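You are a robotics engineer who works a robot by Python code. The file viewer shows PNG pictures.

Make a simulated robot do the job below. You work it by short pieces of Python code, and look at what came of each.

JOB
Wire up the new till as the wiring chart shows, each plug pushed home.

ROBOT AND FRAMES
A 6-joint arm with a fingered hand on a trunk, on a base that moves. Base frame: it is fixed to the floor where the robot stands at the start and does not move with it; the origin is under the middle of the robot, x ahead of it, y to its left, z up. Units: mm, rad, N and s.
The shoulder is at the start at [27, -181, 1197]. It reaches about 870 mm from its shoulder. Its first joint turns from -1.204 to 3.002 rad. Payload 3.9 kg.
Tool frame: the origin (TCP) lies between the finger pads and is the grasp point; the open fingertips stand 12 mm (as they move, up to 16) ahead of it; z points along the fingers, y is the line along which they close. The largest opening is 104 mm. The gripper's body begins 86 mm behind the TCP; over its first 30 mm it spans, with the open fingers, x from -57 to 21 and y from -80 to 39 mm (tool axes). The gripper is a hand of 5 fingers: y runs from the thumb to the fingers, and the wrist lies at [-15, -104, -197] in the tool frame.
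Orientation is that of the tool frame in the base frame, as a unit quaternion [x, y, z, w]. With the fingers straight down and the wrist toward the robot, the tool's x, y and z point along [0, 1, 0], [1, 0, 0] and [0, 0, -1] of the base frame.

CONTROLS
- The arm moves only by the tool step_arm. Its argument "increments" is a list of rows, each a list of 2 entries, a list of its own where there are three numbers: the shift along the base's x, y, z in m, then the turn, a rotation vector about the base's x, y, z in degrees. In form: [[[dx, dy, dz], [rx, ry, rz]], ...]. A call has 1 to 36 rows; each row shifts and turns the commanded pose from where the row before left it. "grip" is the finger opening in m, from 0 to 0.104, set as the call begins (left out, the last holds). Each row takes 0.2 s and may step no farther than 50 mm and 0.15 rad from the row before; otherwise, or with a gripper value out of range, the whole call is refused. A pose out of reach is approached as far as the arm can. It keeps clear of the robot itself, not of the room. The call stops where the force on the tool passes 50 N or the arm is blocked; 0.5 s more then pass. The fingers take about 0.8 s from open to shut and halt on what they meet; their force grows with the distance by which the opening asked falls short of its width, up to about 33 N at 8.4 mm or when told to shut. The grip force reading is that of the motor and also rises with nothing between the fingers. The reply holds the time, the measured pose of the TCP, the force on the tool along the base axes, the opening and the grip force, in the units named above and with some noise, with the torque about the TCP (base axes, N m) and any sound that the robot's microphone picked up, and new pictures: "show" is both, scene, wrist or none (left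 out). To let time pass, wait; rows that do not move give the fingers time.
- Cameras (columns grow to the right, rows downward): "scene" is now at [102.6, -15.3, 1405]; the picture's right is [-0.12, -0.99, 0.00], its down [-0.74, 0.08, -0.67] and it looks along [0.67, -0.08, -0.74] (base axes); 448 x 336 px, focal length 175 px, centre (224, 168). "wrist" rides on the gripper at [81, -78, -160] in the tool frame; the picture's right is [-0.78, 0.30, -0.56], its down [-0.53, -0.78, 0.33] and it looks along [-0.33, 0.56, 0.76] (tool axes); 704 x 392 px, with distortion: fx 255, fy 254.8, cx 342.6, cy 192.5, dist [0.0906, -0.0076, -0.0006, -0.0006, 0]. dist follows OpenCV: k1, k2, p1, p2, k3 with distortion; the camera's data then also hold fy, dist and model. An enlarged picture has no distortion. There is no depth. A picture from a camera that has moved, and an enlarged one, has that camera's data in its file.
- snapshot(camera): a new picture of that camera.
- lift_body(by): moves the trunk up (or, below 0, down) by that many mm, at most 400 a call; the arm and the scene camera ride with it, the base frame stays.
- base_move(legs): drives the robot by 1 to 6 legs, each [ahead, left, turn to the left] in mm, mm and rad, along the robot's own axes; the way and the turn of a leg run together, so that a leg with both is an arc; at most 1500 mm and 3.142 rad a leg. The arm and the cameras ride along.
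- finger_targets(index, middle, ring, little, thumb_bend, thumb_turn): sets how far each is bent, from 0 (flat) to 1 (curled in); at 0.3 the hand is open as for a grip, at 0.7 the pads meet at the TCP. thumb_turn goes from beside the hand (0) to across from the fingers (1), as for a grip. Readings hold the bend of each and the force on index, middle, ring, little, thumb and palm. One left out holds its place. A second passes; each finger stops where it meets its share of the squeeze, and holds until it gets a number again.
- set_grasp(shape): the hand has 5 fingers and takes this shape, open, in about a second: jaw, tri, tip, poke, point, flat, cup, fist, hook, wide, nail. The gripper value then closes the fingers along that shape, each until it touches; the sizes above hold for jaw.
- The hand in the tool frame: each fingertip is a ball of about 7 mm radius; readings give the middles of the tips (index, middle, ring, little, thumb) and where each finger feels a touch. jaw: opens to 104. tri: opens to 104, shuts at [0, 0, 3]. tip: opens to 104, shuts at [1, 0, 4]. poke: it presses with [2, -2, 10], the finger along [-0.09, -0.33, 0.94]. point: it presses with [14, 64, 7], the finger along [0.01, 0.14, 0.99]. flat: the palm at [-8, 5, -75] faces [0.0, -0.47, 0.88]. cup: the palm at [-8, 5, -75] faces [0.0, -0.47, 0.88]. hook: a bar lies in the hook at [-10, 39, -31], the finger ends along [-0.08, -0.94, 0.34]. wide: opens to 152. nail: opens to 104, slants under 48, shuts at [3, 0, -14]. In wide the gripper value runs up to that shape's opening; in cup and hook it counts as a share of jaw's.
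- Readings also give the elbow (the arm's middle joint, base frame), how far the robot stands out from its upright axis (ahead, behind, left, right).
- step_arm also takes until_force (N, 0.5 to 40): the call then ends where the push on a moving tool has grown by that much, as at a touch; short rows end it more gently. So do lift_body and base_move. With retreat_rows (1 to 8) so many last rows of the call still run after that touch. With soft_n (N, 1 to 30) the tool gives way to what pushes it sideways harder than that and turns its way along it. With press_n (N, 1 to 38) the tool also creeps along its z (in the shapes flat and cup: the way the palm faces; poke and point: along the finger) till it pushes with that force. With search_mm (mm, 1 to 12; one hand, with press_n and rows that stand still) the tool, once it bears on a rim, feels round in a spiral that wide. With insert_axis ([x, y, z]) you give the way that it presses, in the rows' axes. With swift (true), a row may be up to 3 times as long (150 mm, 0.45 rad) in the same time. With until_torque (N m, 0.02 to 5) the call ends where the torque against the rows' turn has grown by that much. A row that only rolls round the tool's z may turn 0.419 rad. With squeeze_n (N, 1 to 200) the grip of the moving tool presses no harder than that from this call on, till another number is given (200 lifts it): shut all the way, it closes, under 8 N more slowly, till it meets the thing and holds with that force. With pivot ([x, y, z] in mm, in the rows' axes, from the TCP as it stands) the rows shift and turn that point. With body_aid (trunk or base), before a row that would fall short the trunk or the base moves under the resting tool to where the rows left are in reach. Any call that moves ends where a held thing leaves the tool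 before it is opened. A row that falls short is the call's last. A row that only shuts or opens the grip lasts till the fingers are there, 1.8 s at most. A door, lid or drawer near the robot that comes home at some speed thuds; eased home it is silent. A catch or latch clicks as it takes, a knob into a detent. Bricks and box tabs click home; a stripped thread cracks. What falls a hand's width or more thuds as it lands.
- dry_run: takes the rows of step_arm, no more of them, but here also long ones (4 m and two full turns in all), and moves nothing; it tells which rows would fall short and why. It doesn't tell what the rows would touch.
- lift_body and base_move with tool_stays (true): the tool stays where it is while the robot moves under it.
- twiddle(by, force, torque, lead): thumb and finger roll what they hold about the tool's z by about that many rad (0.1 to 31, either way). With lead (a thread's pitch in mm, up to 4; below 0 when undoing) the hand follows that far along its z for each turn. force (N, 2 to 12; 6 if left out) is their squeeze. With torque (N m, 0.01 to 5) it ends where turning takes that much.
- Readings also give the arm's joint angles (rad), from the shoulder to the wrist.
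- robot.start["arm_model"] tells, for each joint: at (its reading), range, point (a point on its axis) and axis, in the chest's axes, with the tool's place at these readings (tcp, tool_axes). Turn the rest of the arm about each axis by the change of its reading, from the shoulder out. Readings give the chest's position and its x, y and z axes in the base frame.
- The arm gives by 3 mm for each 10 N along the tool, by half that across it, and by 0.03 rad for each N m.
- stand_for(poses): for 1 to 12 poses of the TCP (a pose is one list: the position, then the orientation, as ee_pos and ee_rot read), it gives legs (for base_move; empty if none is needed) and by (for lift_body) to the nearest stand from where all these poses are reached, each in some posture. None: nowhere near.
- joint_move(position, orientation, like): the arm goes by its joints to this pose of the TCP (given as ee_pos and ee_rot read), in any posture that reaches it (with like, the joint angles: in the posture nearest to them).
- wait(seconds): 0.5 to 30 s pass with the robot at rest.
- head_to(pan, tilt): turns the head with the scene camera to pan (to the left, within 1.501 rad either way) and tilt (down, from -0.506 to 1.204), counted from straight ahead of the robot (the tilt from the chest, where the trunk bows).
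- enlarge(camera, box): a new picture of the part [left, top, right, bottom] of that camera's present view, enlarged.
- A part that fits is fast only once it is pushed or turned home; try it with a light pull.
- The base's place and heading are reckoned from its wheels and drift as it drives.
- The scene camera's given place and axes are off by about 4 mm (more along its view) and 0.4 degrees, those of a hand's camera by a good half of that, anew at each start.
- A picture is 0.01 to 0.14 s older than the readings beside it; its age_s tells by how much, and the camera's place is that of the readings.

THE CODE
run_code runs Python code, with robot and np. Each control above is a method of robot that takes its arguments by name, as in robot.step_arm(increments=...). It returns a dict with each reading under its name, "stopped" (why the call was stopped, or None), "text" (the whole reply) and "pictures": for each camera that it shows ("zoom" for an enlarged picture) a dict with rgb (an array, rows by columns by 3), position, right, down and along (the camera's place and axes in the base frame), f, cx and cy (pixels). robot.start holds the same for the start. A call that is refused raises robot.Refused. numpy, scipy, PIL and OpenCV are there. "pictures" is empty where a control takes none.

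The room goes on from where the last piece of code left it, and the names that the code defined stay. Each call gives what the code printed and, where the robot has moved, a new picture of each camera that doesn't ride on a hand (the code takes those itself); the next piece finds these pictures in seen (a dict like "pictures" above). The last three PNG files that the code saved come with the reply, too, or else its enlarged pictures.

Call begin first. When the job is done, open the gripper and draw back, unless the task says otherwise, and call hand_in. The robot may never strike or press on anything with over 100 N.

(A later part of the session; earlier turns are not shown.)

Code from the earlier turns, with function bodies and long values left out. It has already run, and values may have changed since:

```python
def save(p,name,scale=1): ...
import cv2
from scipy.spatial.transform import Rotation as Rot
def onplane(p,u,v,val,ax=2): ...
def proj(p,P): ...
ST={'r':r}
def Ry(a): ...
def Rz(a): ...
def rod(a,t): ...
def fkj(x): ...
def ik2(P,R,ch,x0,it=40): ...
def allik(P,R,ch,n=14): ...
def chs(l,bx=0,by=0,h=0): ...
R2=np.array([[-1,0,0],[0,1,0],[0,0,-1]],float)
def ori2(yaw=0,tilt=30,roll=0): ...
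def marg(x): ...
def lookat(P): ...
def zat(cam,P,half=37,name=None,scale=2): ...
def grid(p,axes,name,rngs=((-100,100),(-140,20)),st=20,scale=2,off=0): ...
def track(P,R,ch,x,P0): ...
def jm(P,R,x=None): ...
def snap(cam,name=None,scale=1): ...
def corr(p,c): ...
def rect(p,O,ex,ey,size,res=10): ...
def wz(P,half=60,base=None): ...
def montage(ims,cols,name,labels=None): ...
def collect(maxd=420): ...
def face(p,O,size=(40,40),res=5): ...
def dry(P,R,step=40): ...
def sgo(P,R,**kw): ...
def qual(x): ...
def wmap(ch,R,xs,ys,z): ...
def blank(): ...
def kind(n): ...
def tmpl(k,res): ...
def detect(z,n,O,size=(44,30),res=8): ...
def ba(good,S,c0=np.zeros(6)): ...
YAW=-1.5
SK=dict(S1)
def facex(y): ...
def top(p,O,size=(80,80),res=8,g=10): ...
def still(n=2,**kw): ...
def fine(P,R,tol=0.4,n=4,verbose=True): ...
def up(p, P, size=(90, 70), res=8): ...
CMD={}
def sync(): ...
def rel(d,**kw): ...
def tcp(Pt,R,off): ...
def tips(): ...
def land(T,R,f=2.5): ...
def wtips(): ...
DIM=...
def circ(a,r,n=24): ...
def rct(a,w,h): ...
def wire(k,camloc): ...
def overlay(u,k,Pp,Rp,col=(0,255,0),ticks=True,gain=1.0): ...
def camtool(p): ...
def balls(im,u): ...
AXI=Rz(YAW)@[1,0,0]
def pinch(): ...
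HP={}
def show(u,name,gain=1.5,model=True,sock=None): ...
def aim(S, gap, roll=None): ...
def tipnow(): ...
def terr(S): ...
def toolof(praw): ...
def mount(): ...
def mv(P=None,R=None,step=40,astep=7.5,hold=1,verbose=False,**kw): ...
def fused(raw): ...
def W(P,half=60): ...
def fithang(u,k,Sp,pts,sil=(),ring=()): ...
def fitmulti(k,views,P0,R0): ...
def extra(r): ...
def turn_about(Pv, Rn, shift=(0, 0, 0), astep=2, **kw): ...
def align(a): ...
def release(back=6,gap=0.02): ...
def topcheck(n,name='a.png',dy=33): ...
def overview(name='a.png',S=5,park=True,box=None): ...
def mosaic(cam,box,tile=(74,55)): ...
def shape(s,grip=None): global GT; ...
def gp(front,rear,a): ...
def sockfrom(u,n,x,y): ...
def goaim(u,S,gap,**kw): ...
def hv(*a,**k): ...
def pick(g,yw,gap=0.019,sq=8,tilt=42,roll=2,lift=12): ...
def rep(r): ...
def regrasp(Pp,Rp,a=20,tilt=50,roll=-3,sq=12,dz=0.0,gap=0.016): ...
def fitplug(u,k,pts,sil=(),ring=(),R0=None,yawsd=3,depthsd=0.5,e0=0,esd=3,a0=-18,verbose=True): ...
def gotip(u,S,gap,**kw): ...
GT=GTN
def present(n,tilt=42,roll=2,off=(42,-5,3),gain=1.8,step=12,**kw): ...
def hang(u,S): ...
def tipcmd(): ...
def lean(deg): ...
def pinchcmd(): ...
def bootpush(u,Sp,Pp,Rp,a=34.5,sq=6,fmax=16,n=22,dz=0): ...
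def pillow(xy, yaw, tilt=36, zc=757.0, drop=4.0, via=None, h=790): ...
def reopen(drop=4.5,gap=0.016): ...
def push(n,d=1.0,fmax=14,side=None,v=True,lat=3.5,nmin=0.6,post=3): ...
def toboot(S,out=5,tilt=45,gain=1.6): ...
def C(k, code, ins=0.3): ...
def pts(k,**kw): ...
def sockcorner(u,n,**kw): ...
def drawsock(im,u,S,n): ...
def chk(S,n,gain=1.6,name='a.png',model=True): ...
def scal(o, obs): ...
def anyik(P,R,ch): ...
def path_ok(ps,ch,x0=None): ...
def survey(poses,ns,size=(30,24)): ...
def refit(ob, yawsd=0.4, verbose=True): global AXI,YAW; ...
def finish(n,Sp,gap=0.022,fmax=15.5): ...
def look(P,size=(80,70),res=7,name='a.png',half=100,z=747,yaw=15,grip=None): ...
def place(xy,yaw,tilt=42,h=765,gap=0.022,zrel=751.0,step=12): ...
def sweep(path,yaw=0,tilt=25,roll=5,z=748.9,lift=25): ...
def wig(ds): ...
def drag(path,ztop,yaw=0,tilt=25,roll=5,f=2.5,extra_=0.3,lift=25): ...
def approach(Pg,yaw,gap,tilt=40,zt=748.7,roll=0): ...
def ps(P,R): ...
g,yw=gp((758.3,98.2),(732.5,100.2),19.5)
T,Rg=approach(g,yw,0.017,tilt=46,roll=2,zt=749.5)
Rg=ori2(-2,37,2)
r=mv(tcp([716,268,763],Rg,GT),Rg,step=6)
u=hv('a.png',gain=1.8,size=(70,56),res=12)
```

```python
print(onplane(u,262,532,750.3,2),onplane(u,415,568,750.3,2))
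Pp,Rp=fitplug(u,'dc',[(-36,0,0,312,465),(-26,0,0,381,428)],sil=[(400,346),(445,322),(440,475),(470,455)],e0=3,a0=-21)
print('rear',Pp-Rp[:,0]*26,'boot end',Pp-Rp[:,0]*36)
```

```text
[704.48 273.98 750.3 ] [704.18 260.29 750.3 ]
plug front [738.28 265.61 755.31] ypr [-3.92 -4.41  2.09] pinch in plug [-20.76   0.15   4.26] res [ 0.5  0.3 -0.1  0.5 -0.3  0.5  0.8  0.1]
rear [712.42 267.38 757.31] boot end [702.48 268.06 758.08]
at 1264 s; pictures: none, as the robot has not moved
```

```python
rel([-6,-0.3,0],step=2); r=rel([0,0,-4.5],step=1.5); rep(r); u0=hv(res=12)
u1=reopen(drop=4.5,gap=0.016); rep(ST['r'])
montage([show(x,None,model=False,gain=1.8) for x in (u0,u1)],2,'a.png'); u=u1
```

```text
pos [722.5, 269.0, 748.7] F [0.1, -0.2, 1.8] gap 4.6 ff [3.3, 0.1, 0.0, 0.1, 3.9] mid [711.42 266.63 757.53] touch: [[4.1, 3.2, -9.4], -, -, -, [4.1, -6.4, -11.3]] 
pos [721.8, 268.8, 743.8] F [0.0, 0.25, 0.44] gap 16.9 ff [0.0, 0.0, 0.0, 0.0, 0.3] mid [710.59 269.26 753.94] touch: [-, -, -, -, [5.5, -41.9, -13.2]]
at 1271 s; pictures: scene, a.png
```

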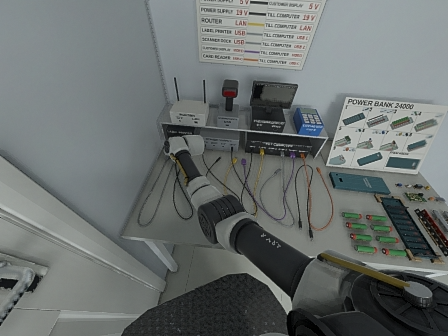

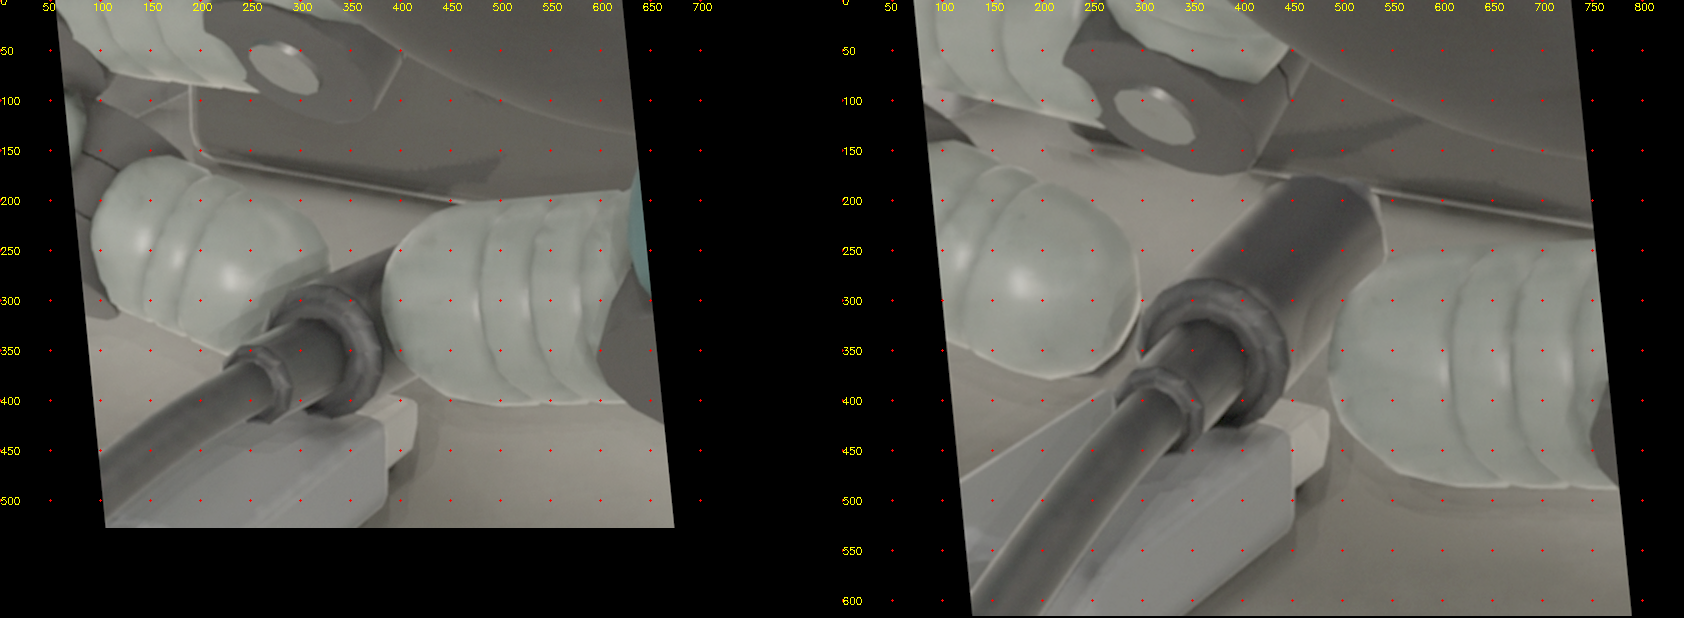

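```python
Pp,Rp=fitplug(u,'dc',[(-36,0,0,322,408),(-26,0,0,374,352)],sil=[(370,248),(425,198),(455,378),(485,345)],ring=[(0,5.4,470,175),(0,5.4,520,186),(0,5.4,541,240)],e0=0,a0=-21,depthsd=2)
print('rear',Pp-Rp[:,0]*26,'boot end',Pp-Rp[:,0]*36, wtips(), u['tool'][0]+u['tool'][1]@GT)
show(u,'a.png',gain=1.8);
```

```text
plug front [732.9  271.33 751.9 ] ypr [ 7.76 -1.04  2.3 ] pinch in plug [-22.18   1.18   1.42] res [ 0.  -0.3 -0.5  0.6  0.3 -0.1  0.1  0.7 -0.3  0.9 -1.7]
rear [707.14 267.82 752.37] boot end [697.23 266.47 752.56] (array([711.21, 285.49, 754.53]), array([709.96, 253.03, 753.36])) [710.84 268.01 753.35]
at 1271 s; pictures: a.png
```

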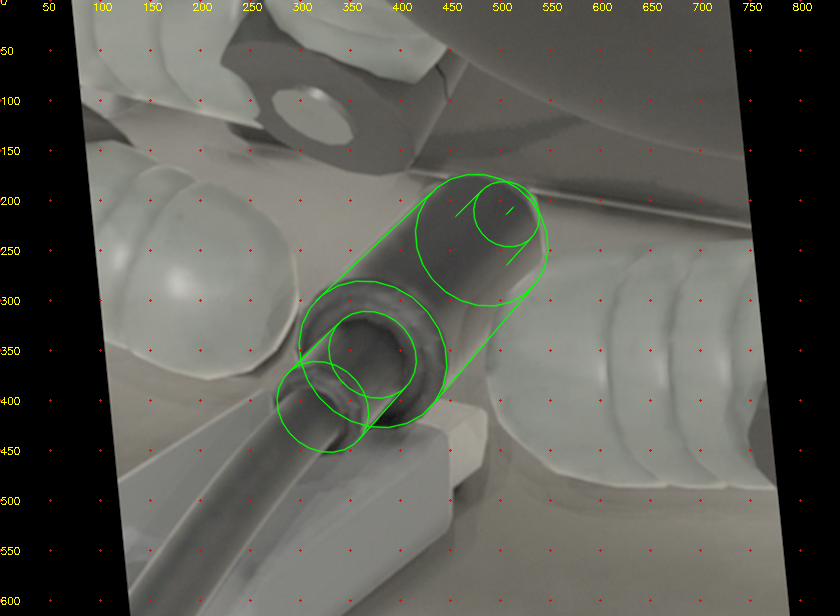

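```python
def recentre(u,Pp,Rp,a=18,dz=-0.8,tilt=47,yaw=None,roll=2):
    P,R=u['tool']; G=P+R@GT; ax=Rp[:,0]; tgt=Pp-ax*a+[0,0,dz]; d=tgt-G
    yw=np.degrees(np.arctan2(ax[1],ax[0])) if yaw is None else yaw
    Gc=u['cmd'][0]+u['cmd'][1]@GT+d; Rn=ori2(yw,tilt,roll); print('shift',d,'yaw',yw)
    t=dry(tcp(Gc,Rn,GT),Rn)
    if 'short' in t: print(t); return None
    r=mv(tcp(Gc,Rn,GT),Rn,step=2,astep=2.5); rep(r); return hv()
u=recentre(u,Pp,Rp,yaw=5)
if u is not None:
    im=overlay(u,'dc',Pp,Rp,gain=1.8)
    for t_ in wtips():
        c=proj(u,t_)[0]; cv2.drawMarker(im,(int(c[0]),int(c[1])),(255,0,255),cv2.MARKER_CROSS,16)
    save(dict(rgb=im),'a.png')
```

```text
shift [ 4.22  0.88 -1.92] yaw 5
pos [727.3, 271.5, 743.7] F [0.3, -0.1, 0.9] gap 16.6 ff [1.1, 0.0, 0.1, 0.0, 0.1] mid [714.51 270.55 751.72] touch: [[7.7, 29.9, -13.2], -, -, -, -]
at 1273 s; pictures: scene, a.png
```

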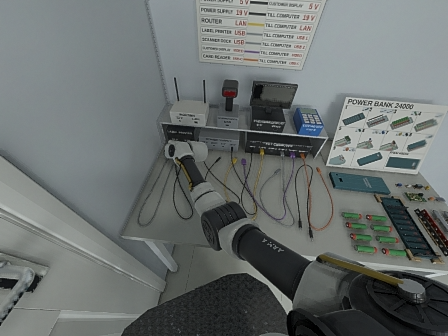

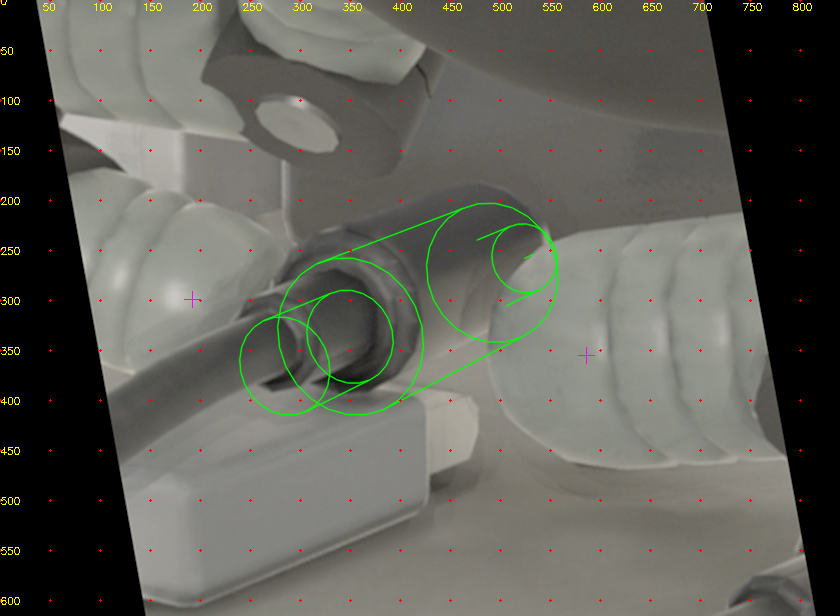

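```python
r=rel([0,0,1.8],step=1); u0=hv()
r=still(8,grip=0.0,squeeze_n=13); rep(r); u1=hv()
r=rel([0,0,12],step=4); rep(r); u2=hv()
montage([show(x,None,model=False,gain=1.8) for x in (u0,u1,u2)],2,'a.png')
```

```text
pos [728.7, 270.7, 744.4] F [0.15, 0.07, 0.43] gap 6.2 ff [11.5, 0.0, 0.1, 0.0, 11.4] mid [716.72 267.9  751.37] touch: [[1.2, 5.2, -9.7], -, -, -, [1.4, -6.4, -11.1]] 
pos [729.1, 270.5, 755.9] F [-0.7, -0.5, -0.4] gap 6.2 ff [11.3, 0.0, 0.0, 0.1, 11.4] mid [717.12 267.7  762.87] touch: [[1.5, 4.3, -10.4], -, -, -, [0.2, -5.7, -10.0]]
at 1279 s; pictures: scene, a.png
```

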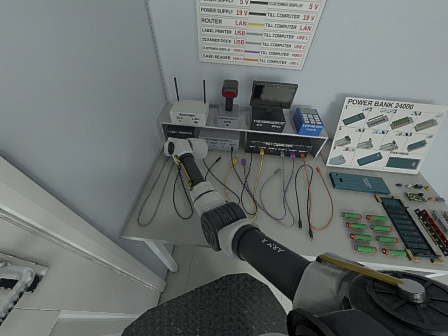

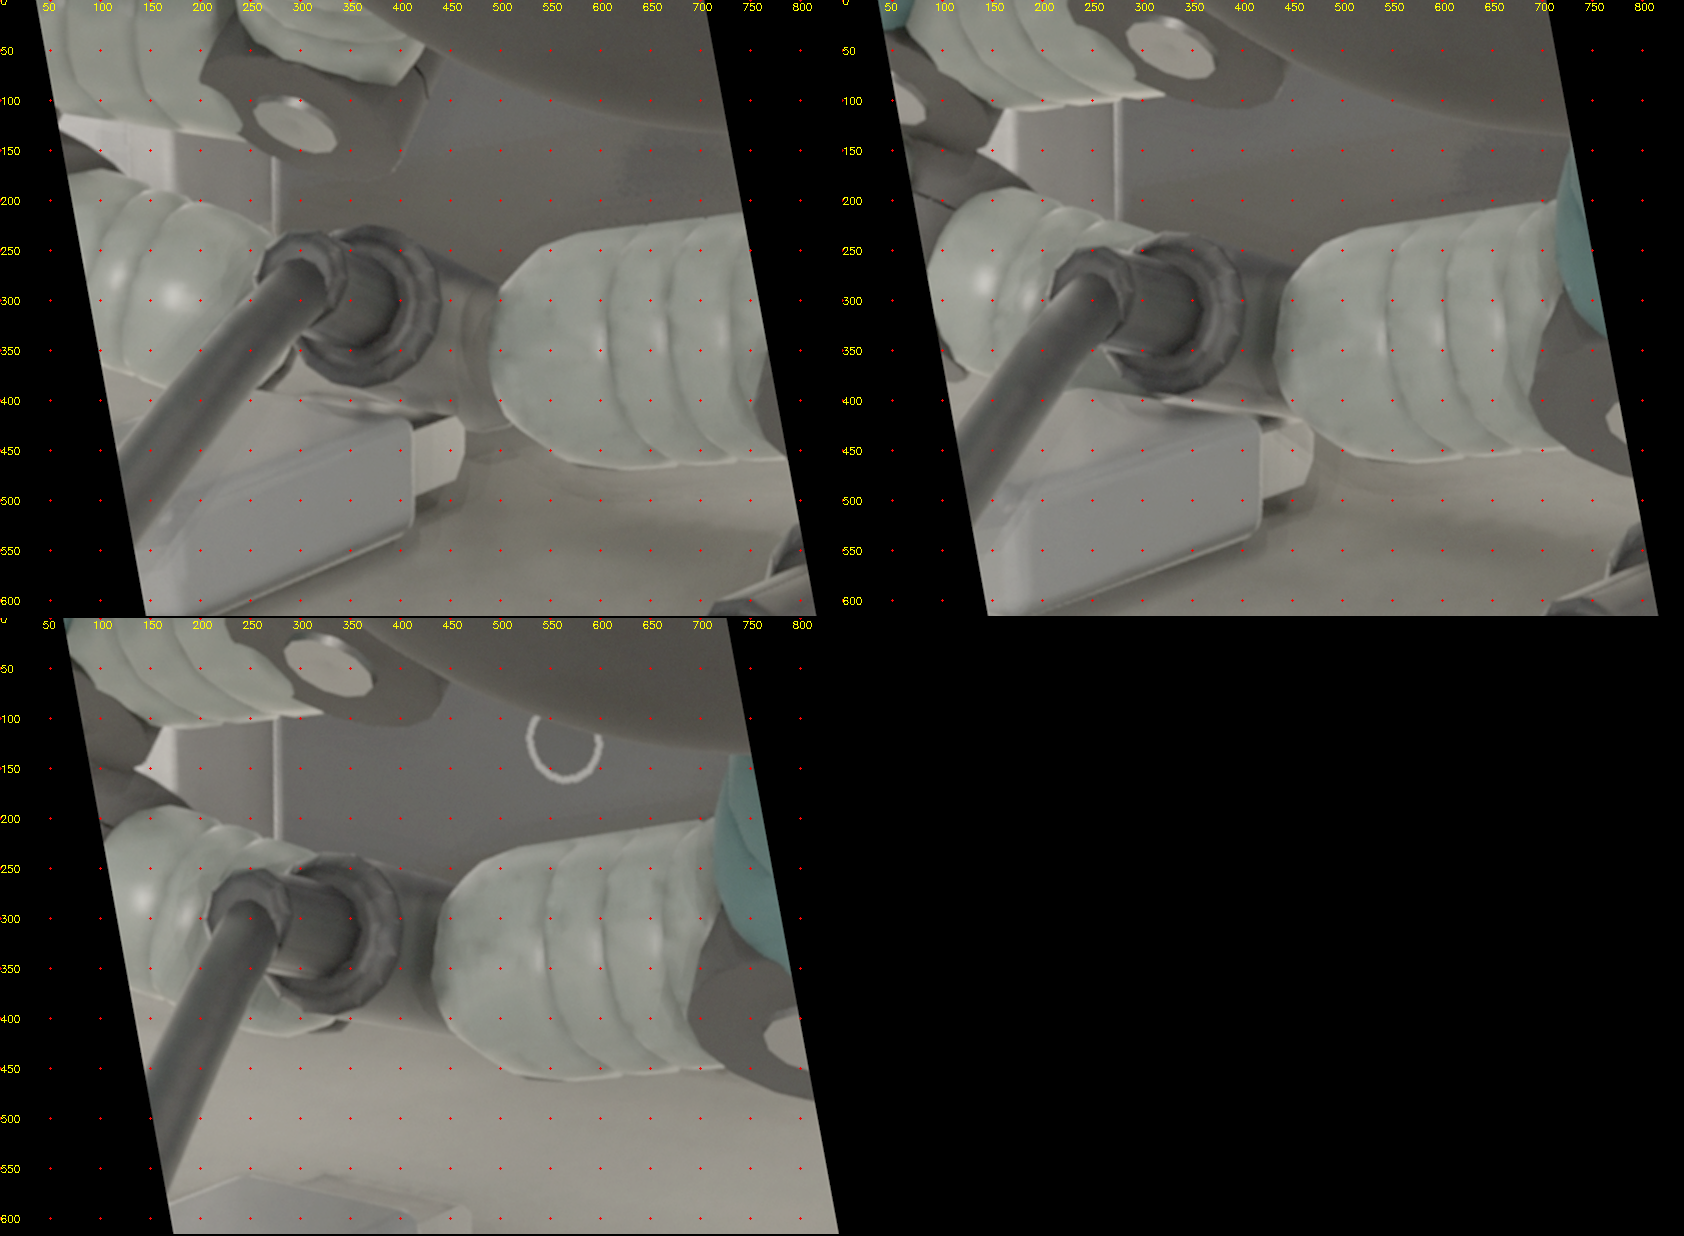

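```python
Pp,Rp=fitplug(u2,'dc',[(-36,0,0,250,295),(-26,0,0,335,315)],sil=[(400,247),(445,263),(360,403),(440,416)],e0=0,a0=-19)
Rg=ori2(0,43,2)
r=mv(tcp([716,265,782],CMD['R'],GT),step=8)
r=mv(tcp([705,178,782],Rg,GT),Rg,step=12,astep=3); rep(r)
r=mv(tcp([705,178,762],Rg,GT),Rg,step=6); 
r=mv(tcp([703,178,752.0],Rg,GT),Rg,step=1.5); rep(r); u=hv('a.png',gain=1.8)
```

```text
plug front [731.55 268.48 759.12] ypr [  1.32 -17.7    1.62] pinch in plug [-15.71   0.08  -0.2 ] res [ 0.8  0.1 -0.8 -0.3  0.9 -0.1  0.6  0.1]
pos [715.6, 180.7, 773.8] F [0.1, -0.1, 0.3] gap 6.2 ff [11.4, 0.1, 0.1, 0.1, 11.4] mid [703.93 178.94 781.59] touch: [[1.0, 4.6, -9.8], -, -, -, [1.6, -5.3, -10.7]] 
pos [714.2, 179.3, 743.2] F [-0.5, -0.9, 0.4] gap 6.2 ff [11.4, 0.0, 0.0, 0.1, 11.4] mid [702.57 177.51 751.03] touch: [[-0.1, 4.9, -10.7], -, -, -, [0.9, -6.0, -11.1]]
at 1286 s; pictures: scene, a.png
```

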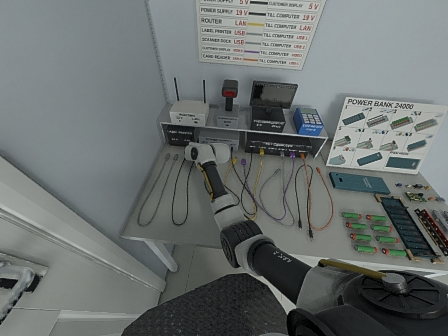

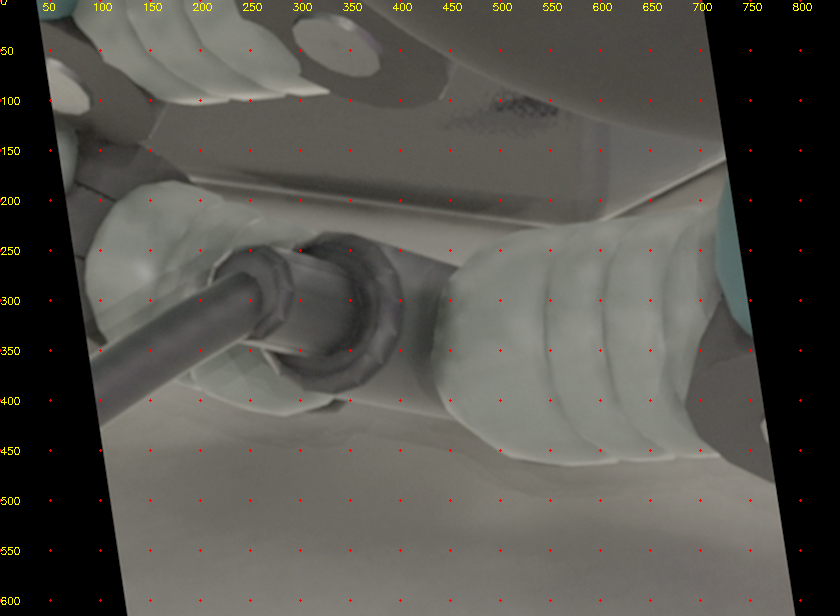

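```python
r=mv(CMD['P']+[0,0,-4],step=1,until_force=3); rep(r); u0=hv()
Rg=ori2(0,37,2); G=pinchcmd(); r=mv(tcp(G+[0,0,0.5],Rg,GT),Rg,step=1,astep=1.5); rep(r); u1=hv()
r=rel([0,0,12],step=4); rep(r); u=hv()
montage([show(x,None,model=False,gain=1.8) for x in (u0,u1,u)],2,'a.png')
```

```text
pos [714.1, 180.9, 740.6] F [-1.0, -0.2, 1.5] gap 6.2 ff [11.4, 0.0, 0.0, 0.1, 11.6] mid [702.47 179.11 748.43] touch: [[-0.1, 4.6, -10.3], -, -, -, [0.6, -6.4, -10.8]] ["stopped in row 4: the force on the tool changed by as much as was asked; the commanded pose now lies on the row's line, as far along as the tool got"]
pos [714.7, 179.6, 741.5] F [-0.6, 0.3, 1.4] gap 5.9 ff [10.6, 0.1, 0.0, 0.1, 10.6] mid [703.53 177.06 750.97] touch: [[0.8, 5.0, -11.2], -, -, -, [1.5, -6.1, -11.6]] 
pos [713.6, 179.9, 752.9] F [-0.5, 0.7, -0.7] gap 5.9 ff [10.5, 0.0, 0.0, 0.1, 10.5] mid [702.41 177.38 762.35] touch: [[0.5, 4.7, -10.8], -, -, -, [0.9, -5.9, -11.9]]
at 1291 s; pictures: scene, a.png
```

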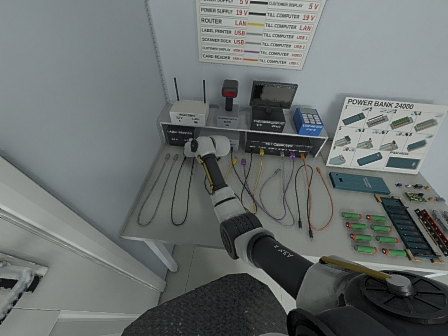

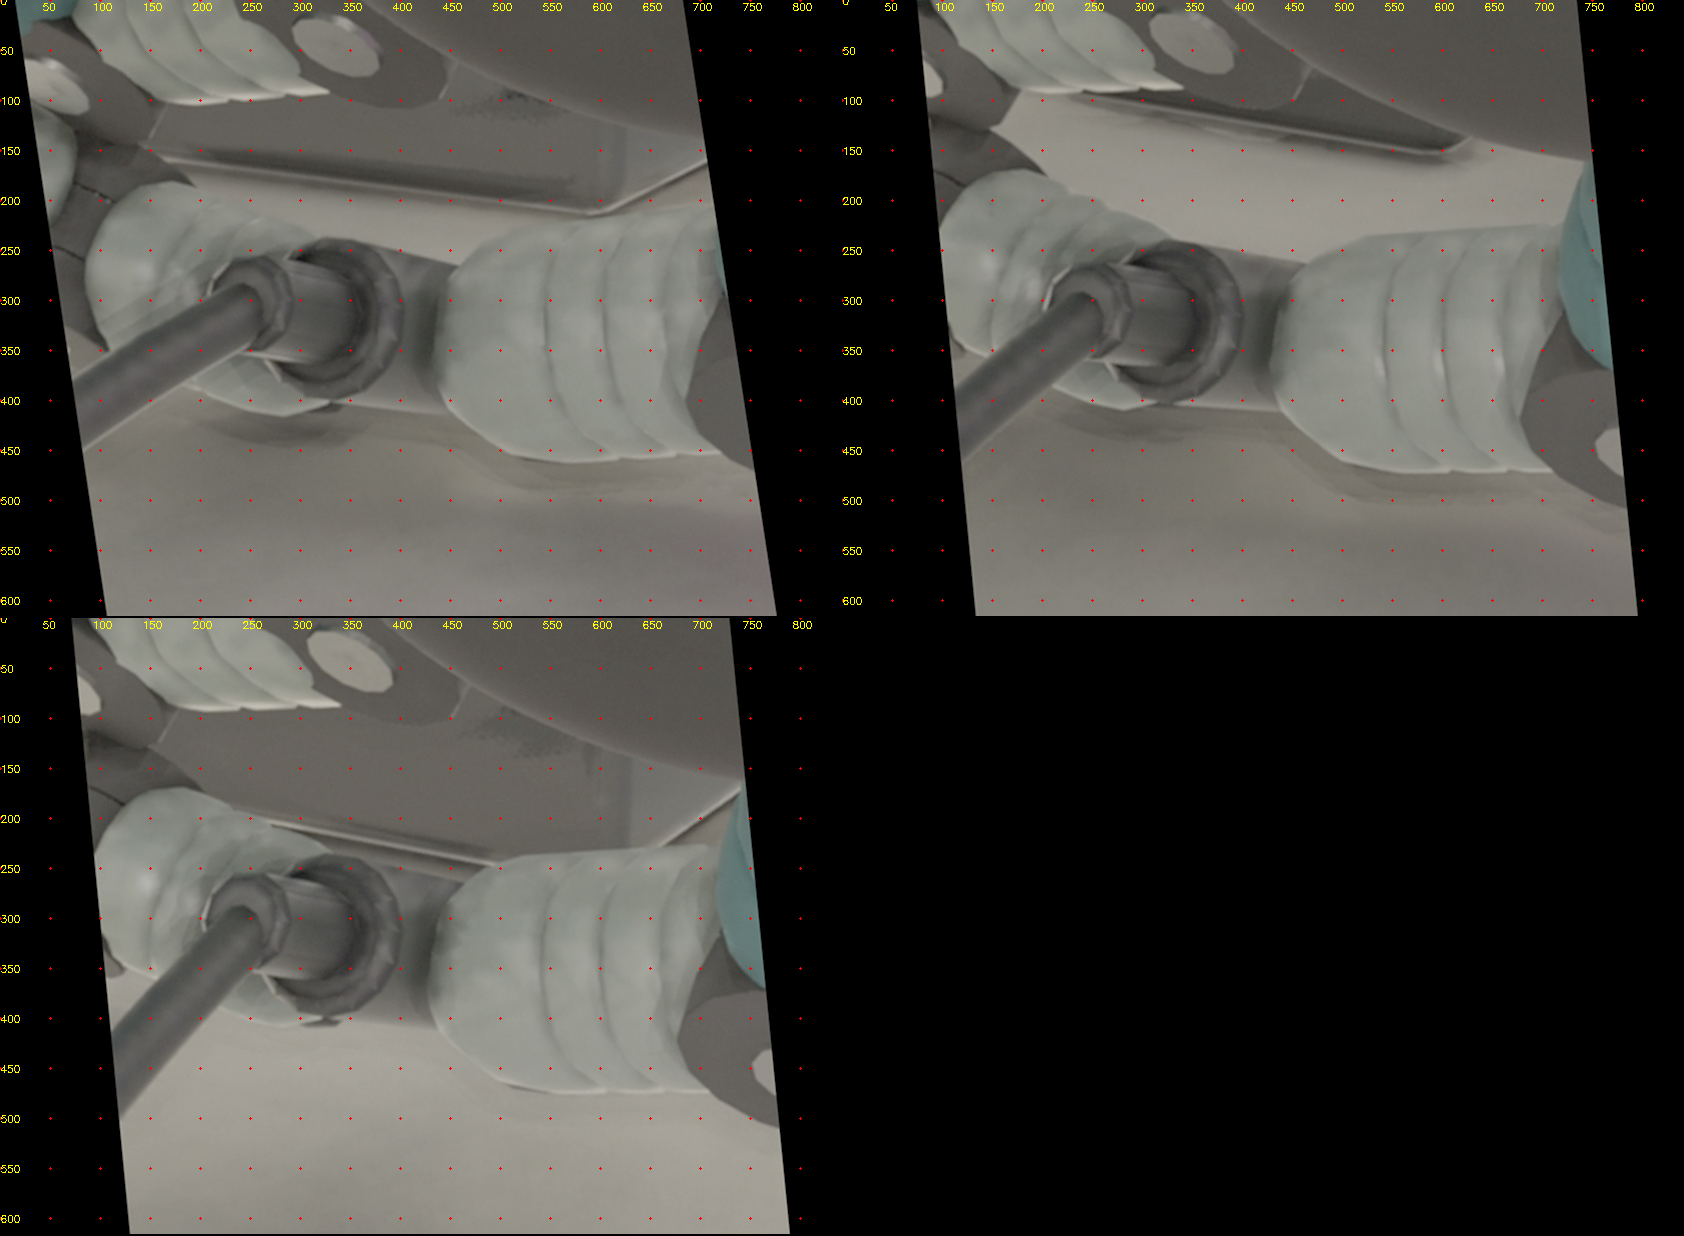

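```python
Rg=ori2(0,34,2); G=pinchcmd(); r=mv(tcp(G+[0,0,-8],Rg,GT),Rg,step=3,astep=1.5)
r=mv(CMD['P']+[0,0,-8],step=1,until_force=4.5); rep(r); u0=hv()
r=rel([0,0,14],step=4); rep(r)
R1=ori2(YAW,47,2)
r=mv(tcp([700,175,786],R1,GT),R1,step=8,astep=3)
r=mv(tcp([715,97,786],R1,GT),R1,step=12); rep(r)
u=present('S24',tilt=47,off=(38,-4,-1),step=8)
```

```text
pos [711.1, 179.3, 738.8] F [-0.7, 0.3, 1.8] gap 6.7 ff [11.1, 0.0, 0.0, 0.1, 11.1] mid [700.55 177.99 749.8 ] touch: [[2.6, 4.6, -12.4], -, -, -, [1.2, -6.1, -13.0]] ["stopped in row 8: the force on the tool changed by as much as was asked; the commanded pose now lies on the row's line, as far along as the tool got"]
pos [713.2, 178.2, 750.5] F [-0.8, 0.2, 0.4] gap 6.7 ff [10.7, 0.0, 0.0, 0.1, 10.7] mid [702.14 176.9  761.27] touch: [[1.3, 4.7, -11.8], -, -, -, [2.3, -6.2, -13.1]] 
pos [726.6, 97.4, 778.3] F [-0.2, 0.6, 0.2] gap 6.7 ff [10.6, 0.1, 0.0, 0.0, 10.6] mid [713.43  96.45 786.41] touch: [[2.0, 4.7, -12.0], -, -, -, [1.4, -5.5, -13.3]] 
pos [744.8, 95.4, 760.3] F [0.5, -0.4, 0.3] gap 6.7 ff [10.6, 0.0, 0.0, 0.0, 10.7] mid [731.56  94.39 768.28] touch: [[2.3, 5.4, -12.0], -, -, -, [1.8, -6.0, -12.8]]
at 1301 s; pictures: scene, a.png
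```

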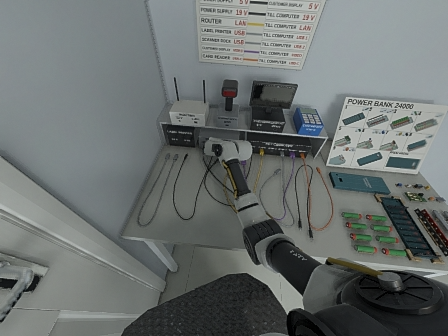

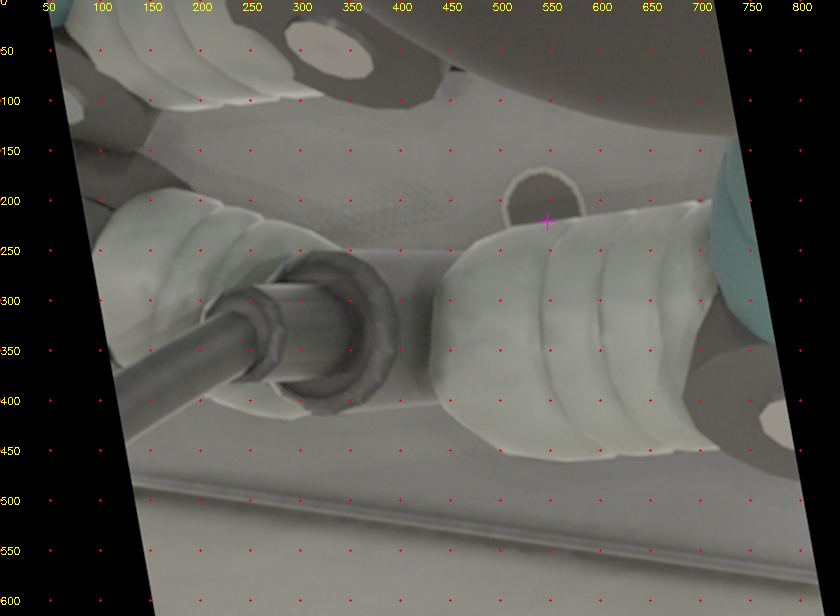

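```python
Pp,Rp=fitplug(u,'dc',[(-36,0,0,243,334),(-26,0,0,328,332)],sil=[(390,249),(455,249),(360,410),(438,403)],e0=0,a0=-17)
S=sockfrom(u,'S24',544,212); print(S-SK['S24'])
save(dict(rgb=drawsock(show(u,None,gain=1.8),u,S,'S24')),'a.png')
for tl in (52,56,60):
    R=ori2(-2,tl,2); T=tcp(S-AXI*24,R,GT); print(tl,dry(T,R)[:100],'cam',(T+R@[81,-78,-160]).round(), 'wrist',(T+R@[-15,-104,-197]).round())
```

```text
plug front [747.32  93.49 765.26] ypr [-4.3  -9.76  2.08] pinch in plug [-16.69   0.21   0.4 ] res [ 0.6  0.3 -0.6 -0.2  0.5  0.6  0.4  0.8]
[0.   0.29 0.79]
52 every row is in reach cam [580.  27. 795.] wrist [609.  -3. 893.]
56 every row is in reach cam [579.  28. 784.] wrist [601.  -3. 883.]
60 every row is in reach cam [578.  28. 772.] wrist [593.  -2. 873.]
at 1301 s; pictures: scene, a.png
```

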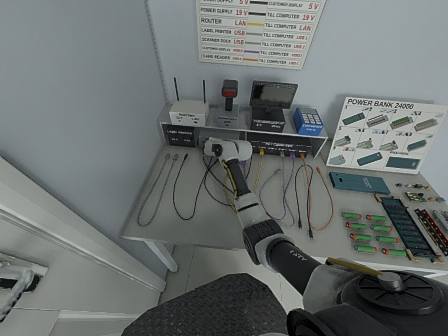

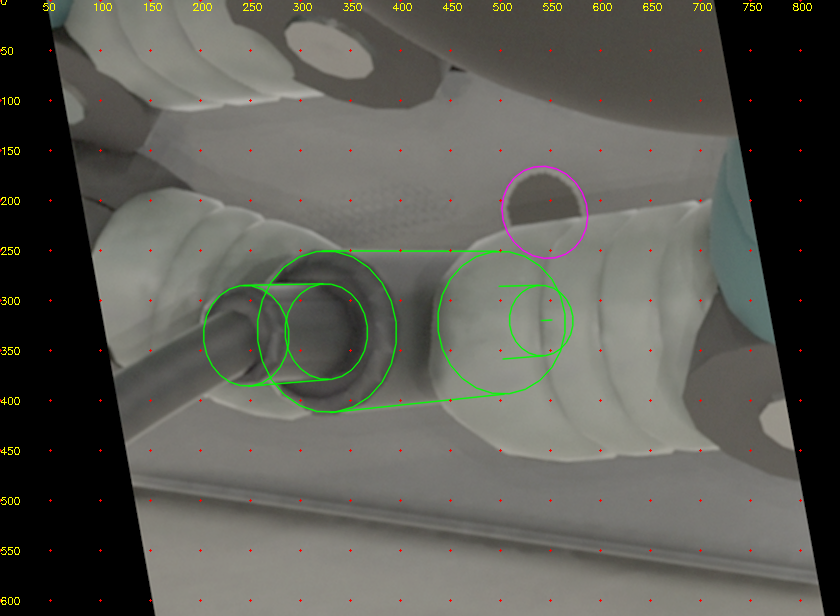

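```python
def goaim(u,S,gap,dp=0,**kw):
    P,R=u['tool']; Rp=R@HP['R']
    Rn=align(Rp[:,0])@R if HP['k']=='dc' else Rz(YAW)@HP['R'].T
    Rn=Rz(YAW)@Ry(-dp)@Rz(-YAW)@Rn
    T=np.array(S)-AXI*gap-Rn@(HP['P']+HP['R']@[DIM[HP['k']]['tl'],0,0])
    dP=u['cmd'][0]-P; dR=u['cmd'][1]@R.T
    t=dry(T+dP,dR@Rn)
    if 'short' in t: raise RuntimeError(t)
    return mv(T+dP,dR@Rn,step=6,astep=2,**kw)
r=goaim(u,S,2.5,dp=-4); rep(r); u=chk(S,'S24',gain=1.8)
P,R=u['tool']; print('tip',P+R@(HP['P']+HP['R']@[9,0,0])-S, Rot.from_matrix(CMD['R']@R2.T).as_euler('ZXY',degrees=True))
```

```text
pos [756.2, 101.3, 764.9] F [0.0, -0.2, 0.6] gap 6.7 ff [10.5, 0.0, 0.0, 0.1, 10.6] mid [742.28  99.68 771.52] touch: [[1.5, 4.4, -12.4], -, -, -, [2.5, -5.3, -14.4]] 
tip [-1.99 -0.05 -0.31] [  1.58   2.13 -52.85]
at 1303 s; pictures: scene, a.png
```

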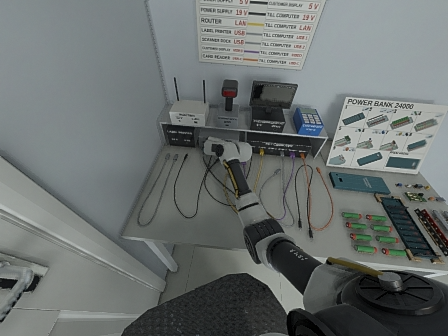

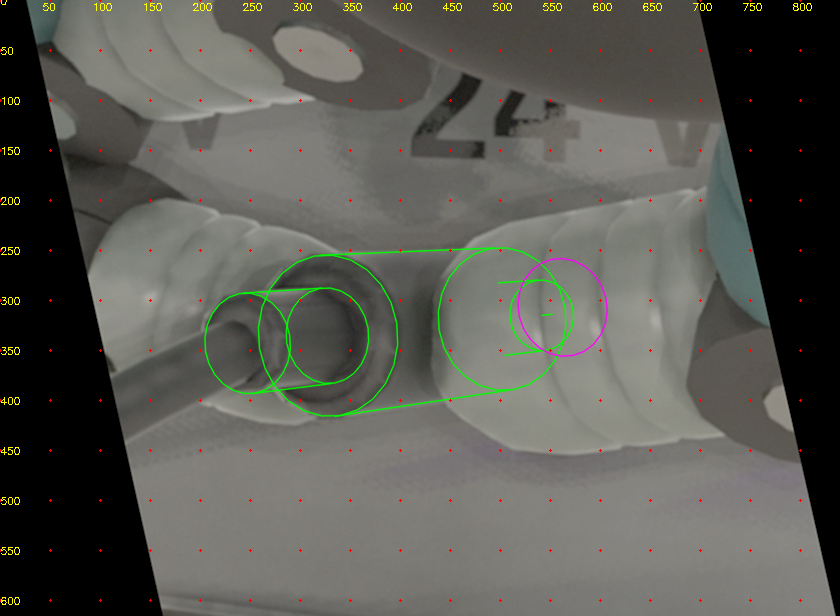

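```python
sn=push(10,d=1.0,fmax=8.0); rep(ST['r']); u=chk(S,'S24',gain=1.8)
P,R=u['tool']; print('tip',P+R@(HP['P']+HP['R']@[9,0,0])-S)
```

```text
1: x758 F(-0.0 0.1 -0.2) N11/11 | 2: x758 F(-0.1 0.0 -0.2) N11/11 | 3: x758 F(0.0 -0.3 -0.3) N11/11 | 4: x759 F(-0.5 -0.3 0.2) N11/12 | 5: x759 F(-0.1 -1.4 0.2) N10/12 | 6: x760 F(-1.7 -1.4 0.2) N11/12 | 7: x760 F(-2.7 -0.9 -0.0) N11/12 | 8: x761 F(-3.3 -1.6 0.3) N11/13 | 9: x762 F(-4.3 -1.1 0.9) N12/13 | 10: x762 F(-5.3 -1.2 0.5) N12/14
pos [762.5, 101.6, 764.7] F [-5.34, -1.23, 0.54] gap 6.8 ff [11.9, 0.0, 0.0, 0.1, 13.5] mid [748.46  98.89 770.93] touch: [[1.9, 4.7, -12.7], -, -, -, [0.9, -5.8, -11.3]] 
tip [ 4.17  0.22 -0.31]
at 1312 s; pictures: scene, a.png
```

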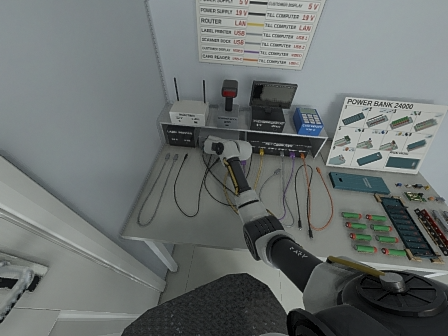

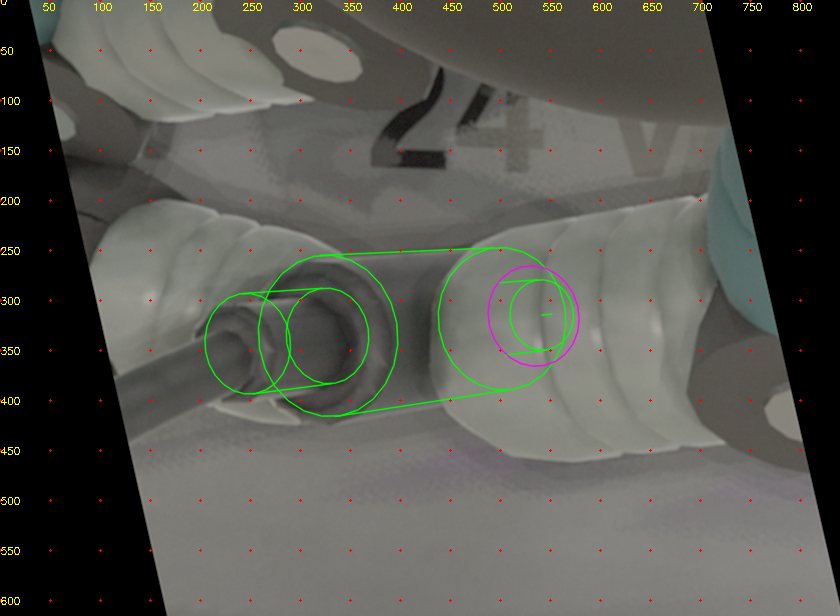

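```python
rel([0,-0.5,0.2],step=1); sn=push(14,d=1.0,fmax=15.5); rep(ST['r']); u=chk(S,'S24',gain=1.8)
P,R=u['tool']; print('tip',P+R@(HP['P']+HP['R']@[9,0,0])-S)
```

```text
1: x764 F(-6.2 -0.5 0.2) N12/13 | 2: x764 F(-7.3 -1.4 0.3) N12/14 | 3: x766 F(-7.4 -2.0 -0.1) N12/14 | 4: x766 F(-7.8 -0.5 0.1) N13/14 | 5: x766 F(-8.9 -0.3 0.4) N14/14 | 6: x768 F(-7.9 -0.6 -0.4) N13/14 | 7: x770 F(-8.2 -0.6 0.4) N13/13 | 8: x770 F(-8.1 0.7 -0.9) N13/12 | 9: x770 F(-9.0 -0.1 -0.4) N13/13 | 10: x772 F(-8.5 -0.6 -0.8) N13/13 | 11: x772 F(-9.1 -1.0 -1.3) N12/14 | 12: x772 F(-8.3 0.2 -2.2) N13/13 | 13: x773 F(-9.5 1.2 -1.7) N13/13 KNUCKLE
pos [772.6, 102.1, 764.2] F [-9.52, 1.22, -1.69] gap 6.4 ff [13.4, 0.1, 3.3, 0.0, 13.3] mid [757.7   99.71 769.72] touch: [[3.2, 4.1, -11.5], -, [-32.1, 7.7, -38.1], -, [3.6, -6.9, -14.7]] 
tip [14.85  0.23 -0.82]
at 1325 s; pictures: scene, a.png
```

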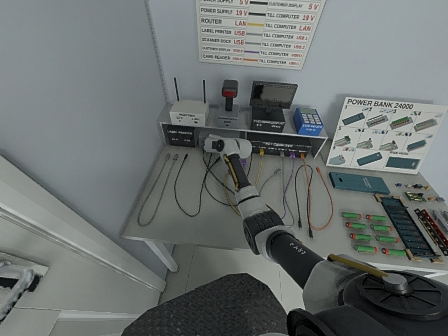

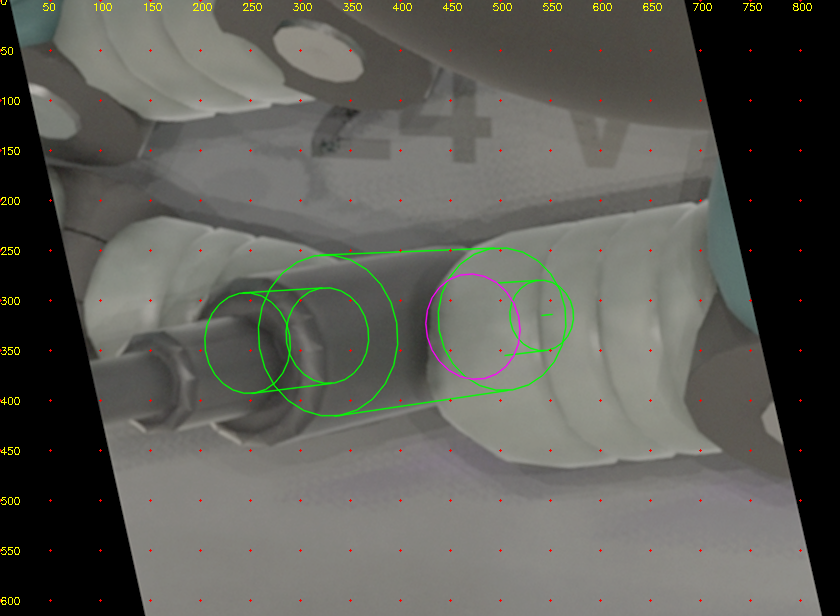

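```python
rel(-AXI*2.5,step=1.5); u=toboot(S,out=4,tilt=46,gain=1.8); rep(ST['r'])
```

```text
pos [772.8, 101.8, 764.1] F [-1.24, -1.38, 1.19] gap 18.1 ff [3.4, 0.0, 0.3, 0.1, 0.0] mid [759.56 101.07 770.45] touch: [[3.7, 39.1, -18.4], -, [-35.6, 24.6, -29.5], -, -] 
pos [744.2, 100.8, 762.0] F [0.17, -0.08, 0.03] gap 18.8 ff [0.1, 0.0, 0.0, 0.1, 0.0] mid [731.13  99.84 769.74]
at 1333 s; pictures: scene, a.png
```

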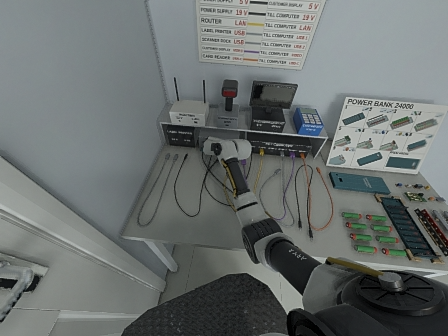

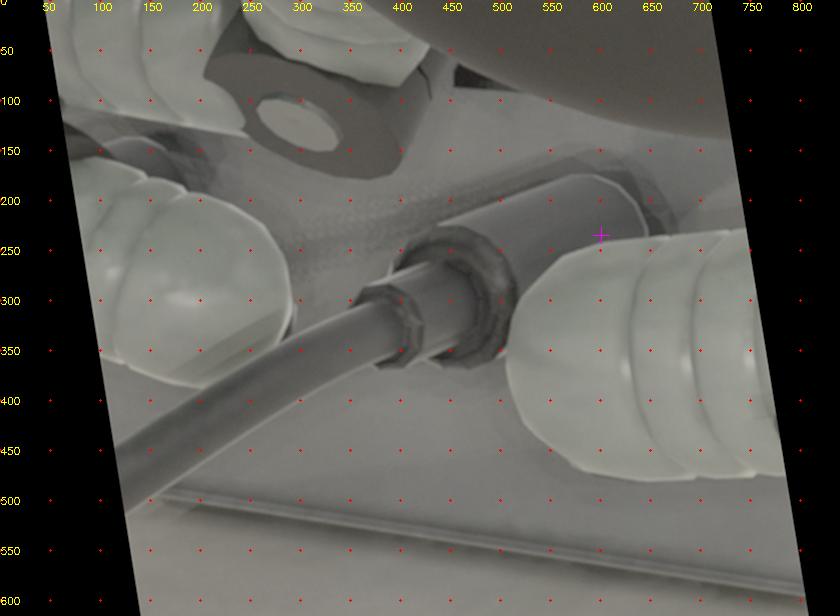

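```python
Pp,Rp=fithang(u,'dc',S,[(-36,0,0,388,326),(-26,0,0,454,297)],sil=[(480,208),(560,178)],ring=[(0,5.4,585,173),(0,5.4,628,190),(0,5.4,647,228)])
sn=bootpush(u,S,Pp,Rp,a=34.5,sq=6,fmax=17)
```

```text
front [766.63  98.98 770.03] ypr [-1.5  -0.45 -0.  ] out by 2.8 res [ 0.5 -0.3 -0.7  0.2  0.2  0.1 -0.1  0.2 -0.4]
to boot [ 1.27  0.2  -0.  ]
pos [744.2, 101.8, 761.4] F [-0.28, 0.46, 0.09] gap 1.7 ff [4.9, 0.0, 0.0, 0.1, 3.8] mid [731.96  98.68 768.8 ] touch: [[1.7, 0.0, -11.0], -, -, -, [2.4, -5.5, -14.5]] 
to axis [-0.   -0.09 -0.6 ]
pos [744.2, 101.7, 760.9] F [-0.4, 0.9, 0.7] gap 1.7 ff [4.6, 0.1, 0.0, 0.1, 3.7] mid [731.96  98.58 768.3 ] touch: [[2.4, -0.2, -12.4], -, -, -, [3.8, -6.0, -15.1]] 
1: x746 F(-2.2 1.1 0.0) N7/5 | 2: x746 F(-3.4 1.1 0.3) N7/5 | 3: x746 F(-5.0 0.8 -0.0) N7/7 | 4: x747 F(-7.3 0.8 -0.3) N9/8 | 5: x747 F(-8.0 0.6 -0.5) N9/8 | 6: x746 F(-9.5 1.4 0.1) N11/9 | 7: x748 F(-9.4 0.8 0.2) N11/9 ['heard: snap'] | 8: x748 F(-9.6 1.2 -0.1) N11/9 | 9: x749 F(-10.5 1.5 -0.5) N12/9 | 10: x750 F(-12.4 1.6 -0.1) N13/10
pos [749.5, 103.4, 759.0] F [-12.43, 1.43, 0.12] gap 3.4 ff [13.0, 0.0, 0.1, 0.0, 9.9] mid [736.92 100.79 767.08] touch: [[0.8, 1.1, -12.0], -, -, -, [3.1, -5.9, -13.5]]
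at 1346 s; pictures: scene, a.png
```

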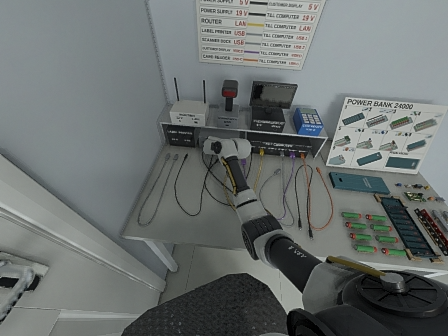

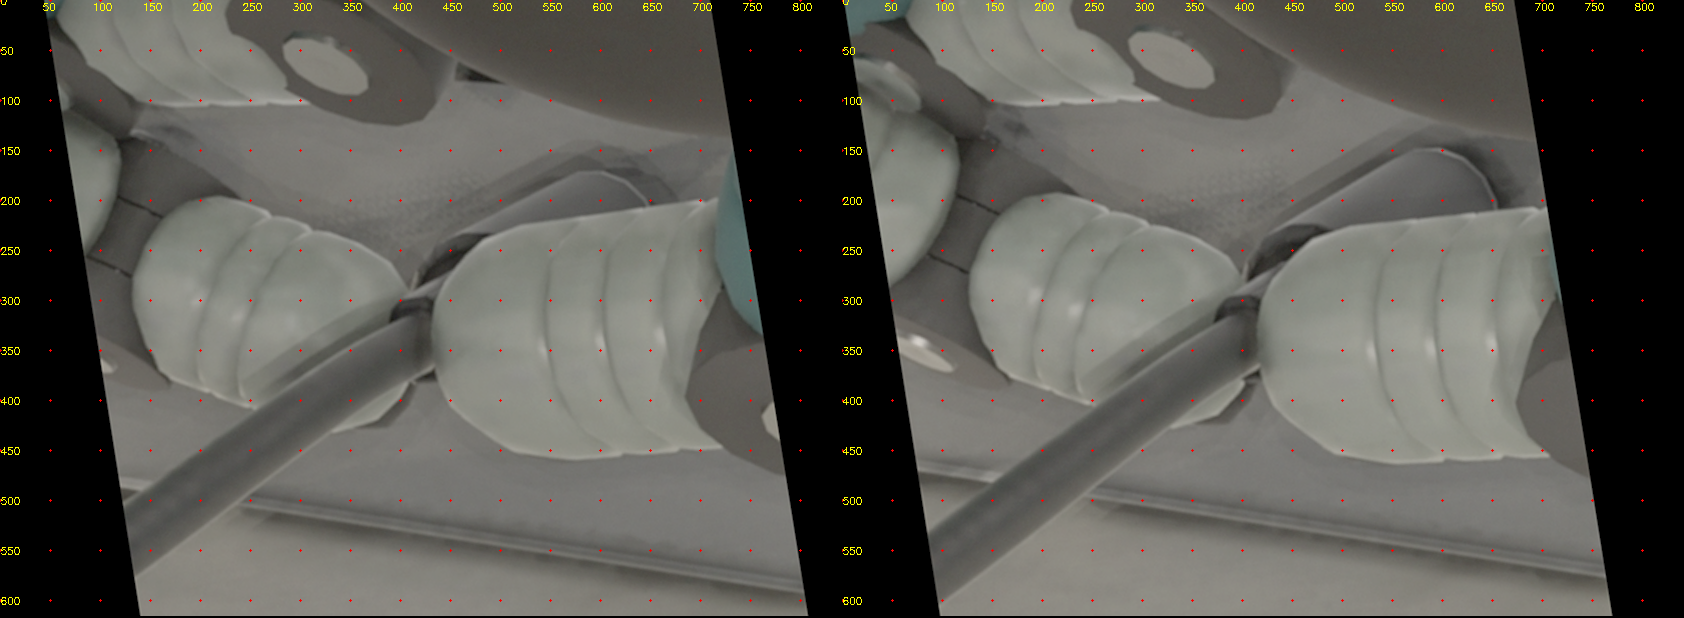

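```python
im=finish('S24',S); save(dict(rgb=im),'b.png')
p=look([690,262],size=(170,110),res=5.5,half=170)
```

```text
1: x750 F(-14.4 1.8 -0.2) N14/11 | 2: x749 F(-16.5 1.5 0.2) N16/12
at 1357 s; pictures: scene, b.png, a.png
```

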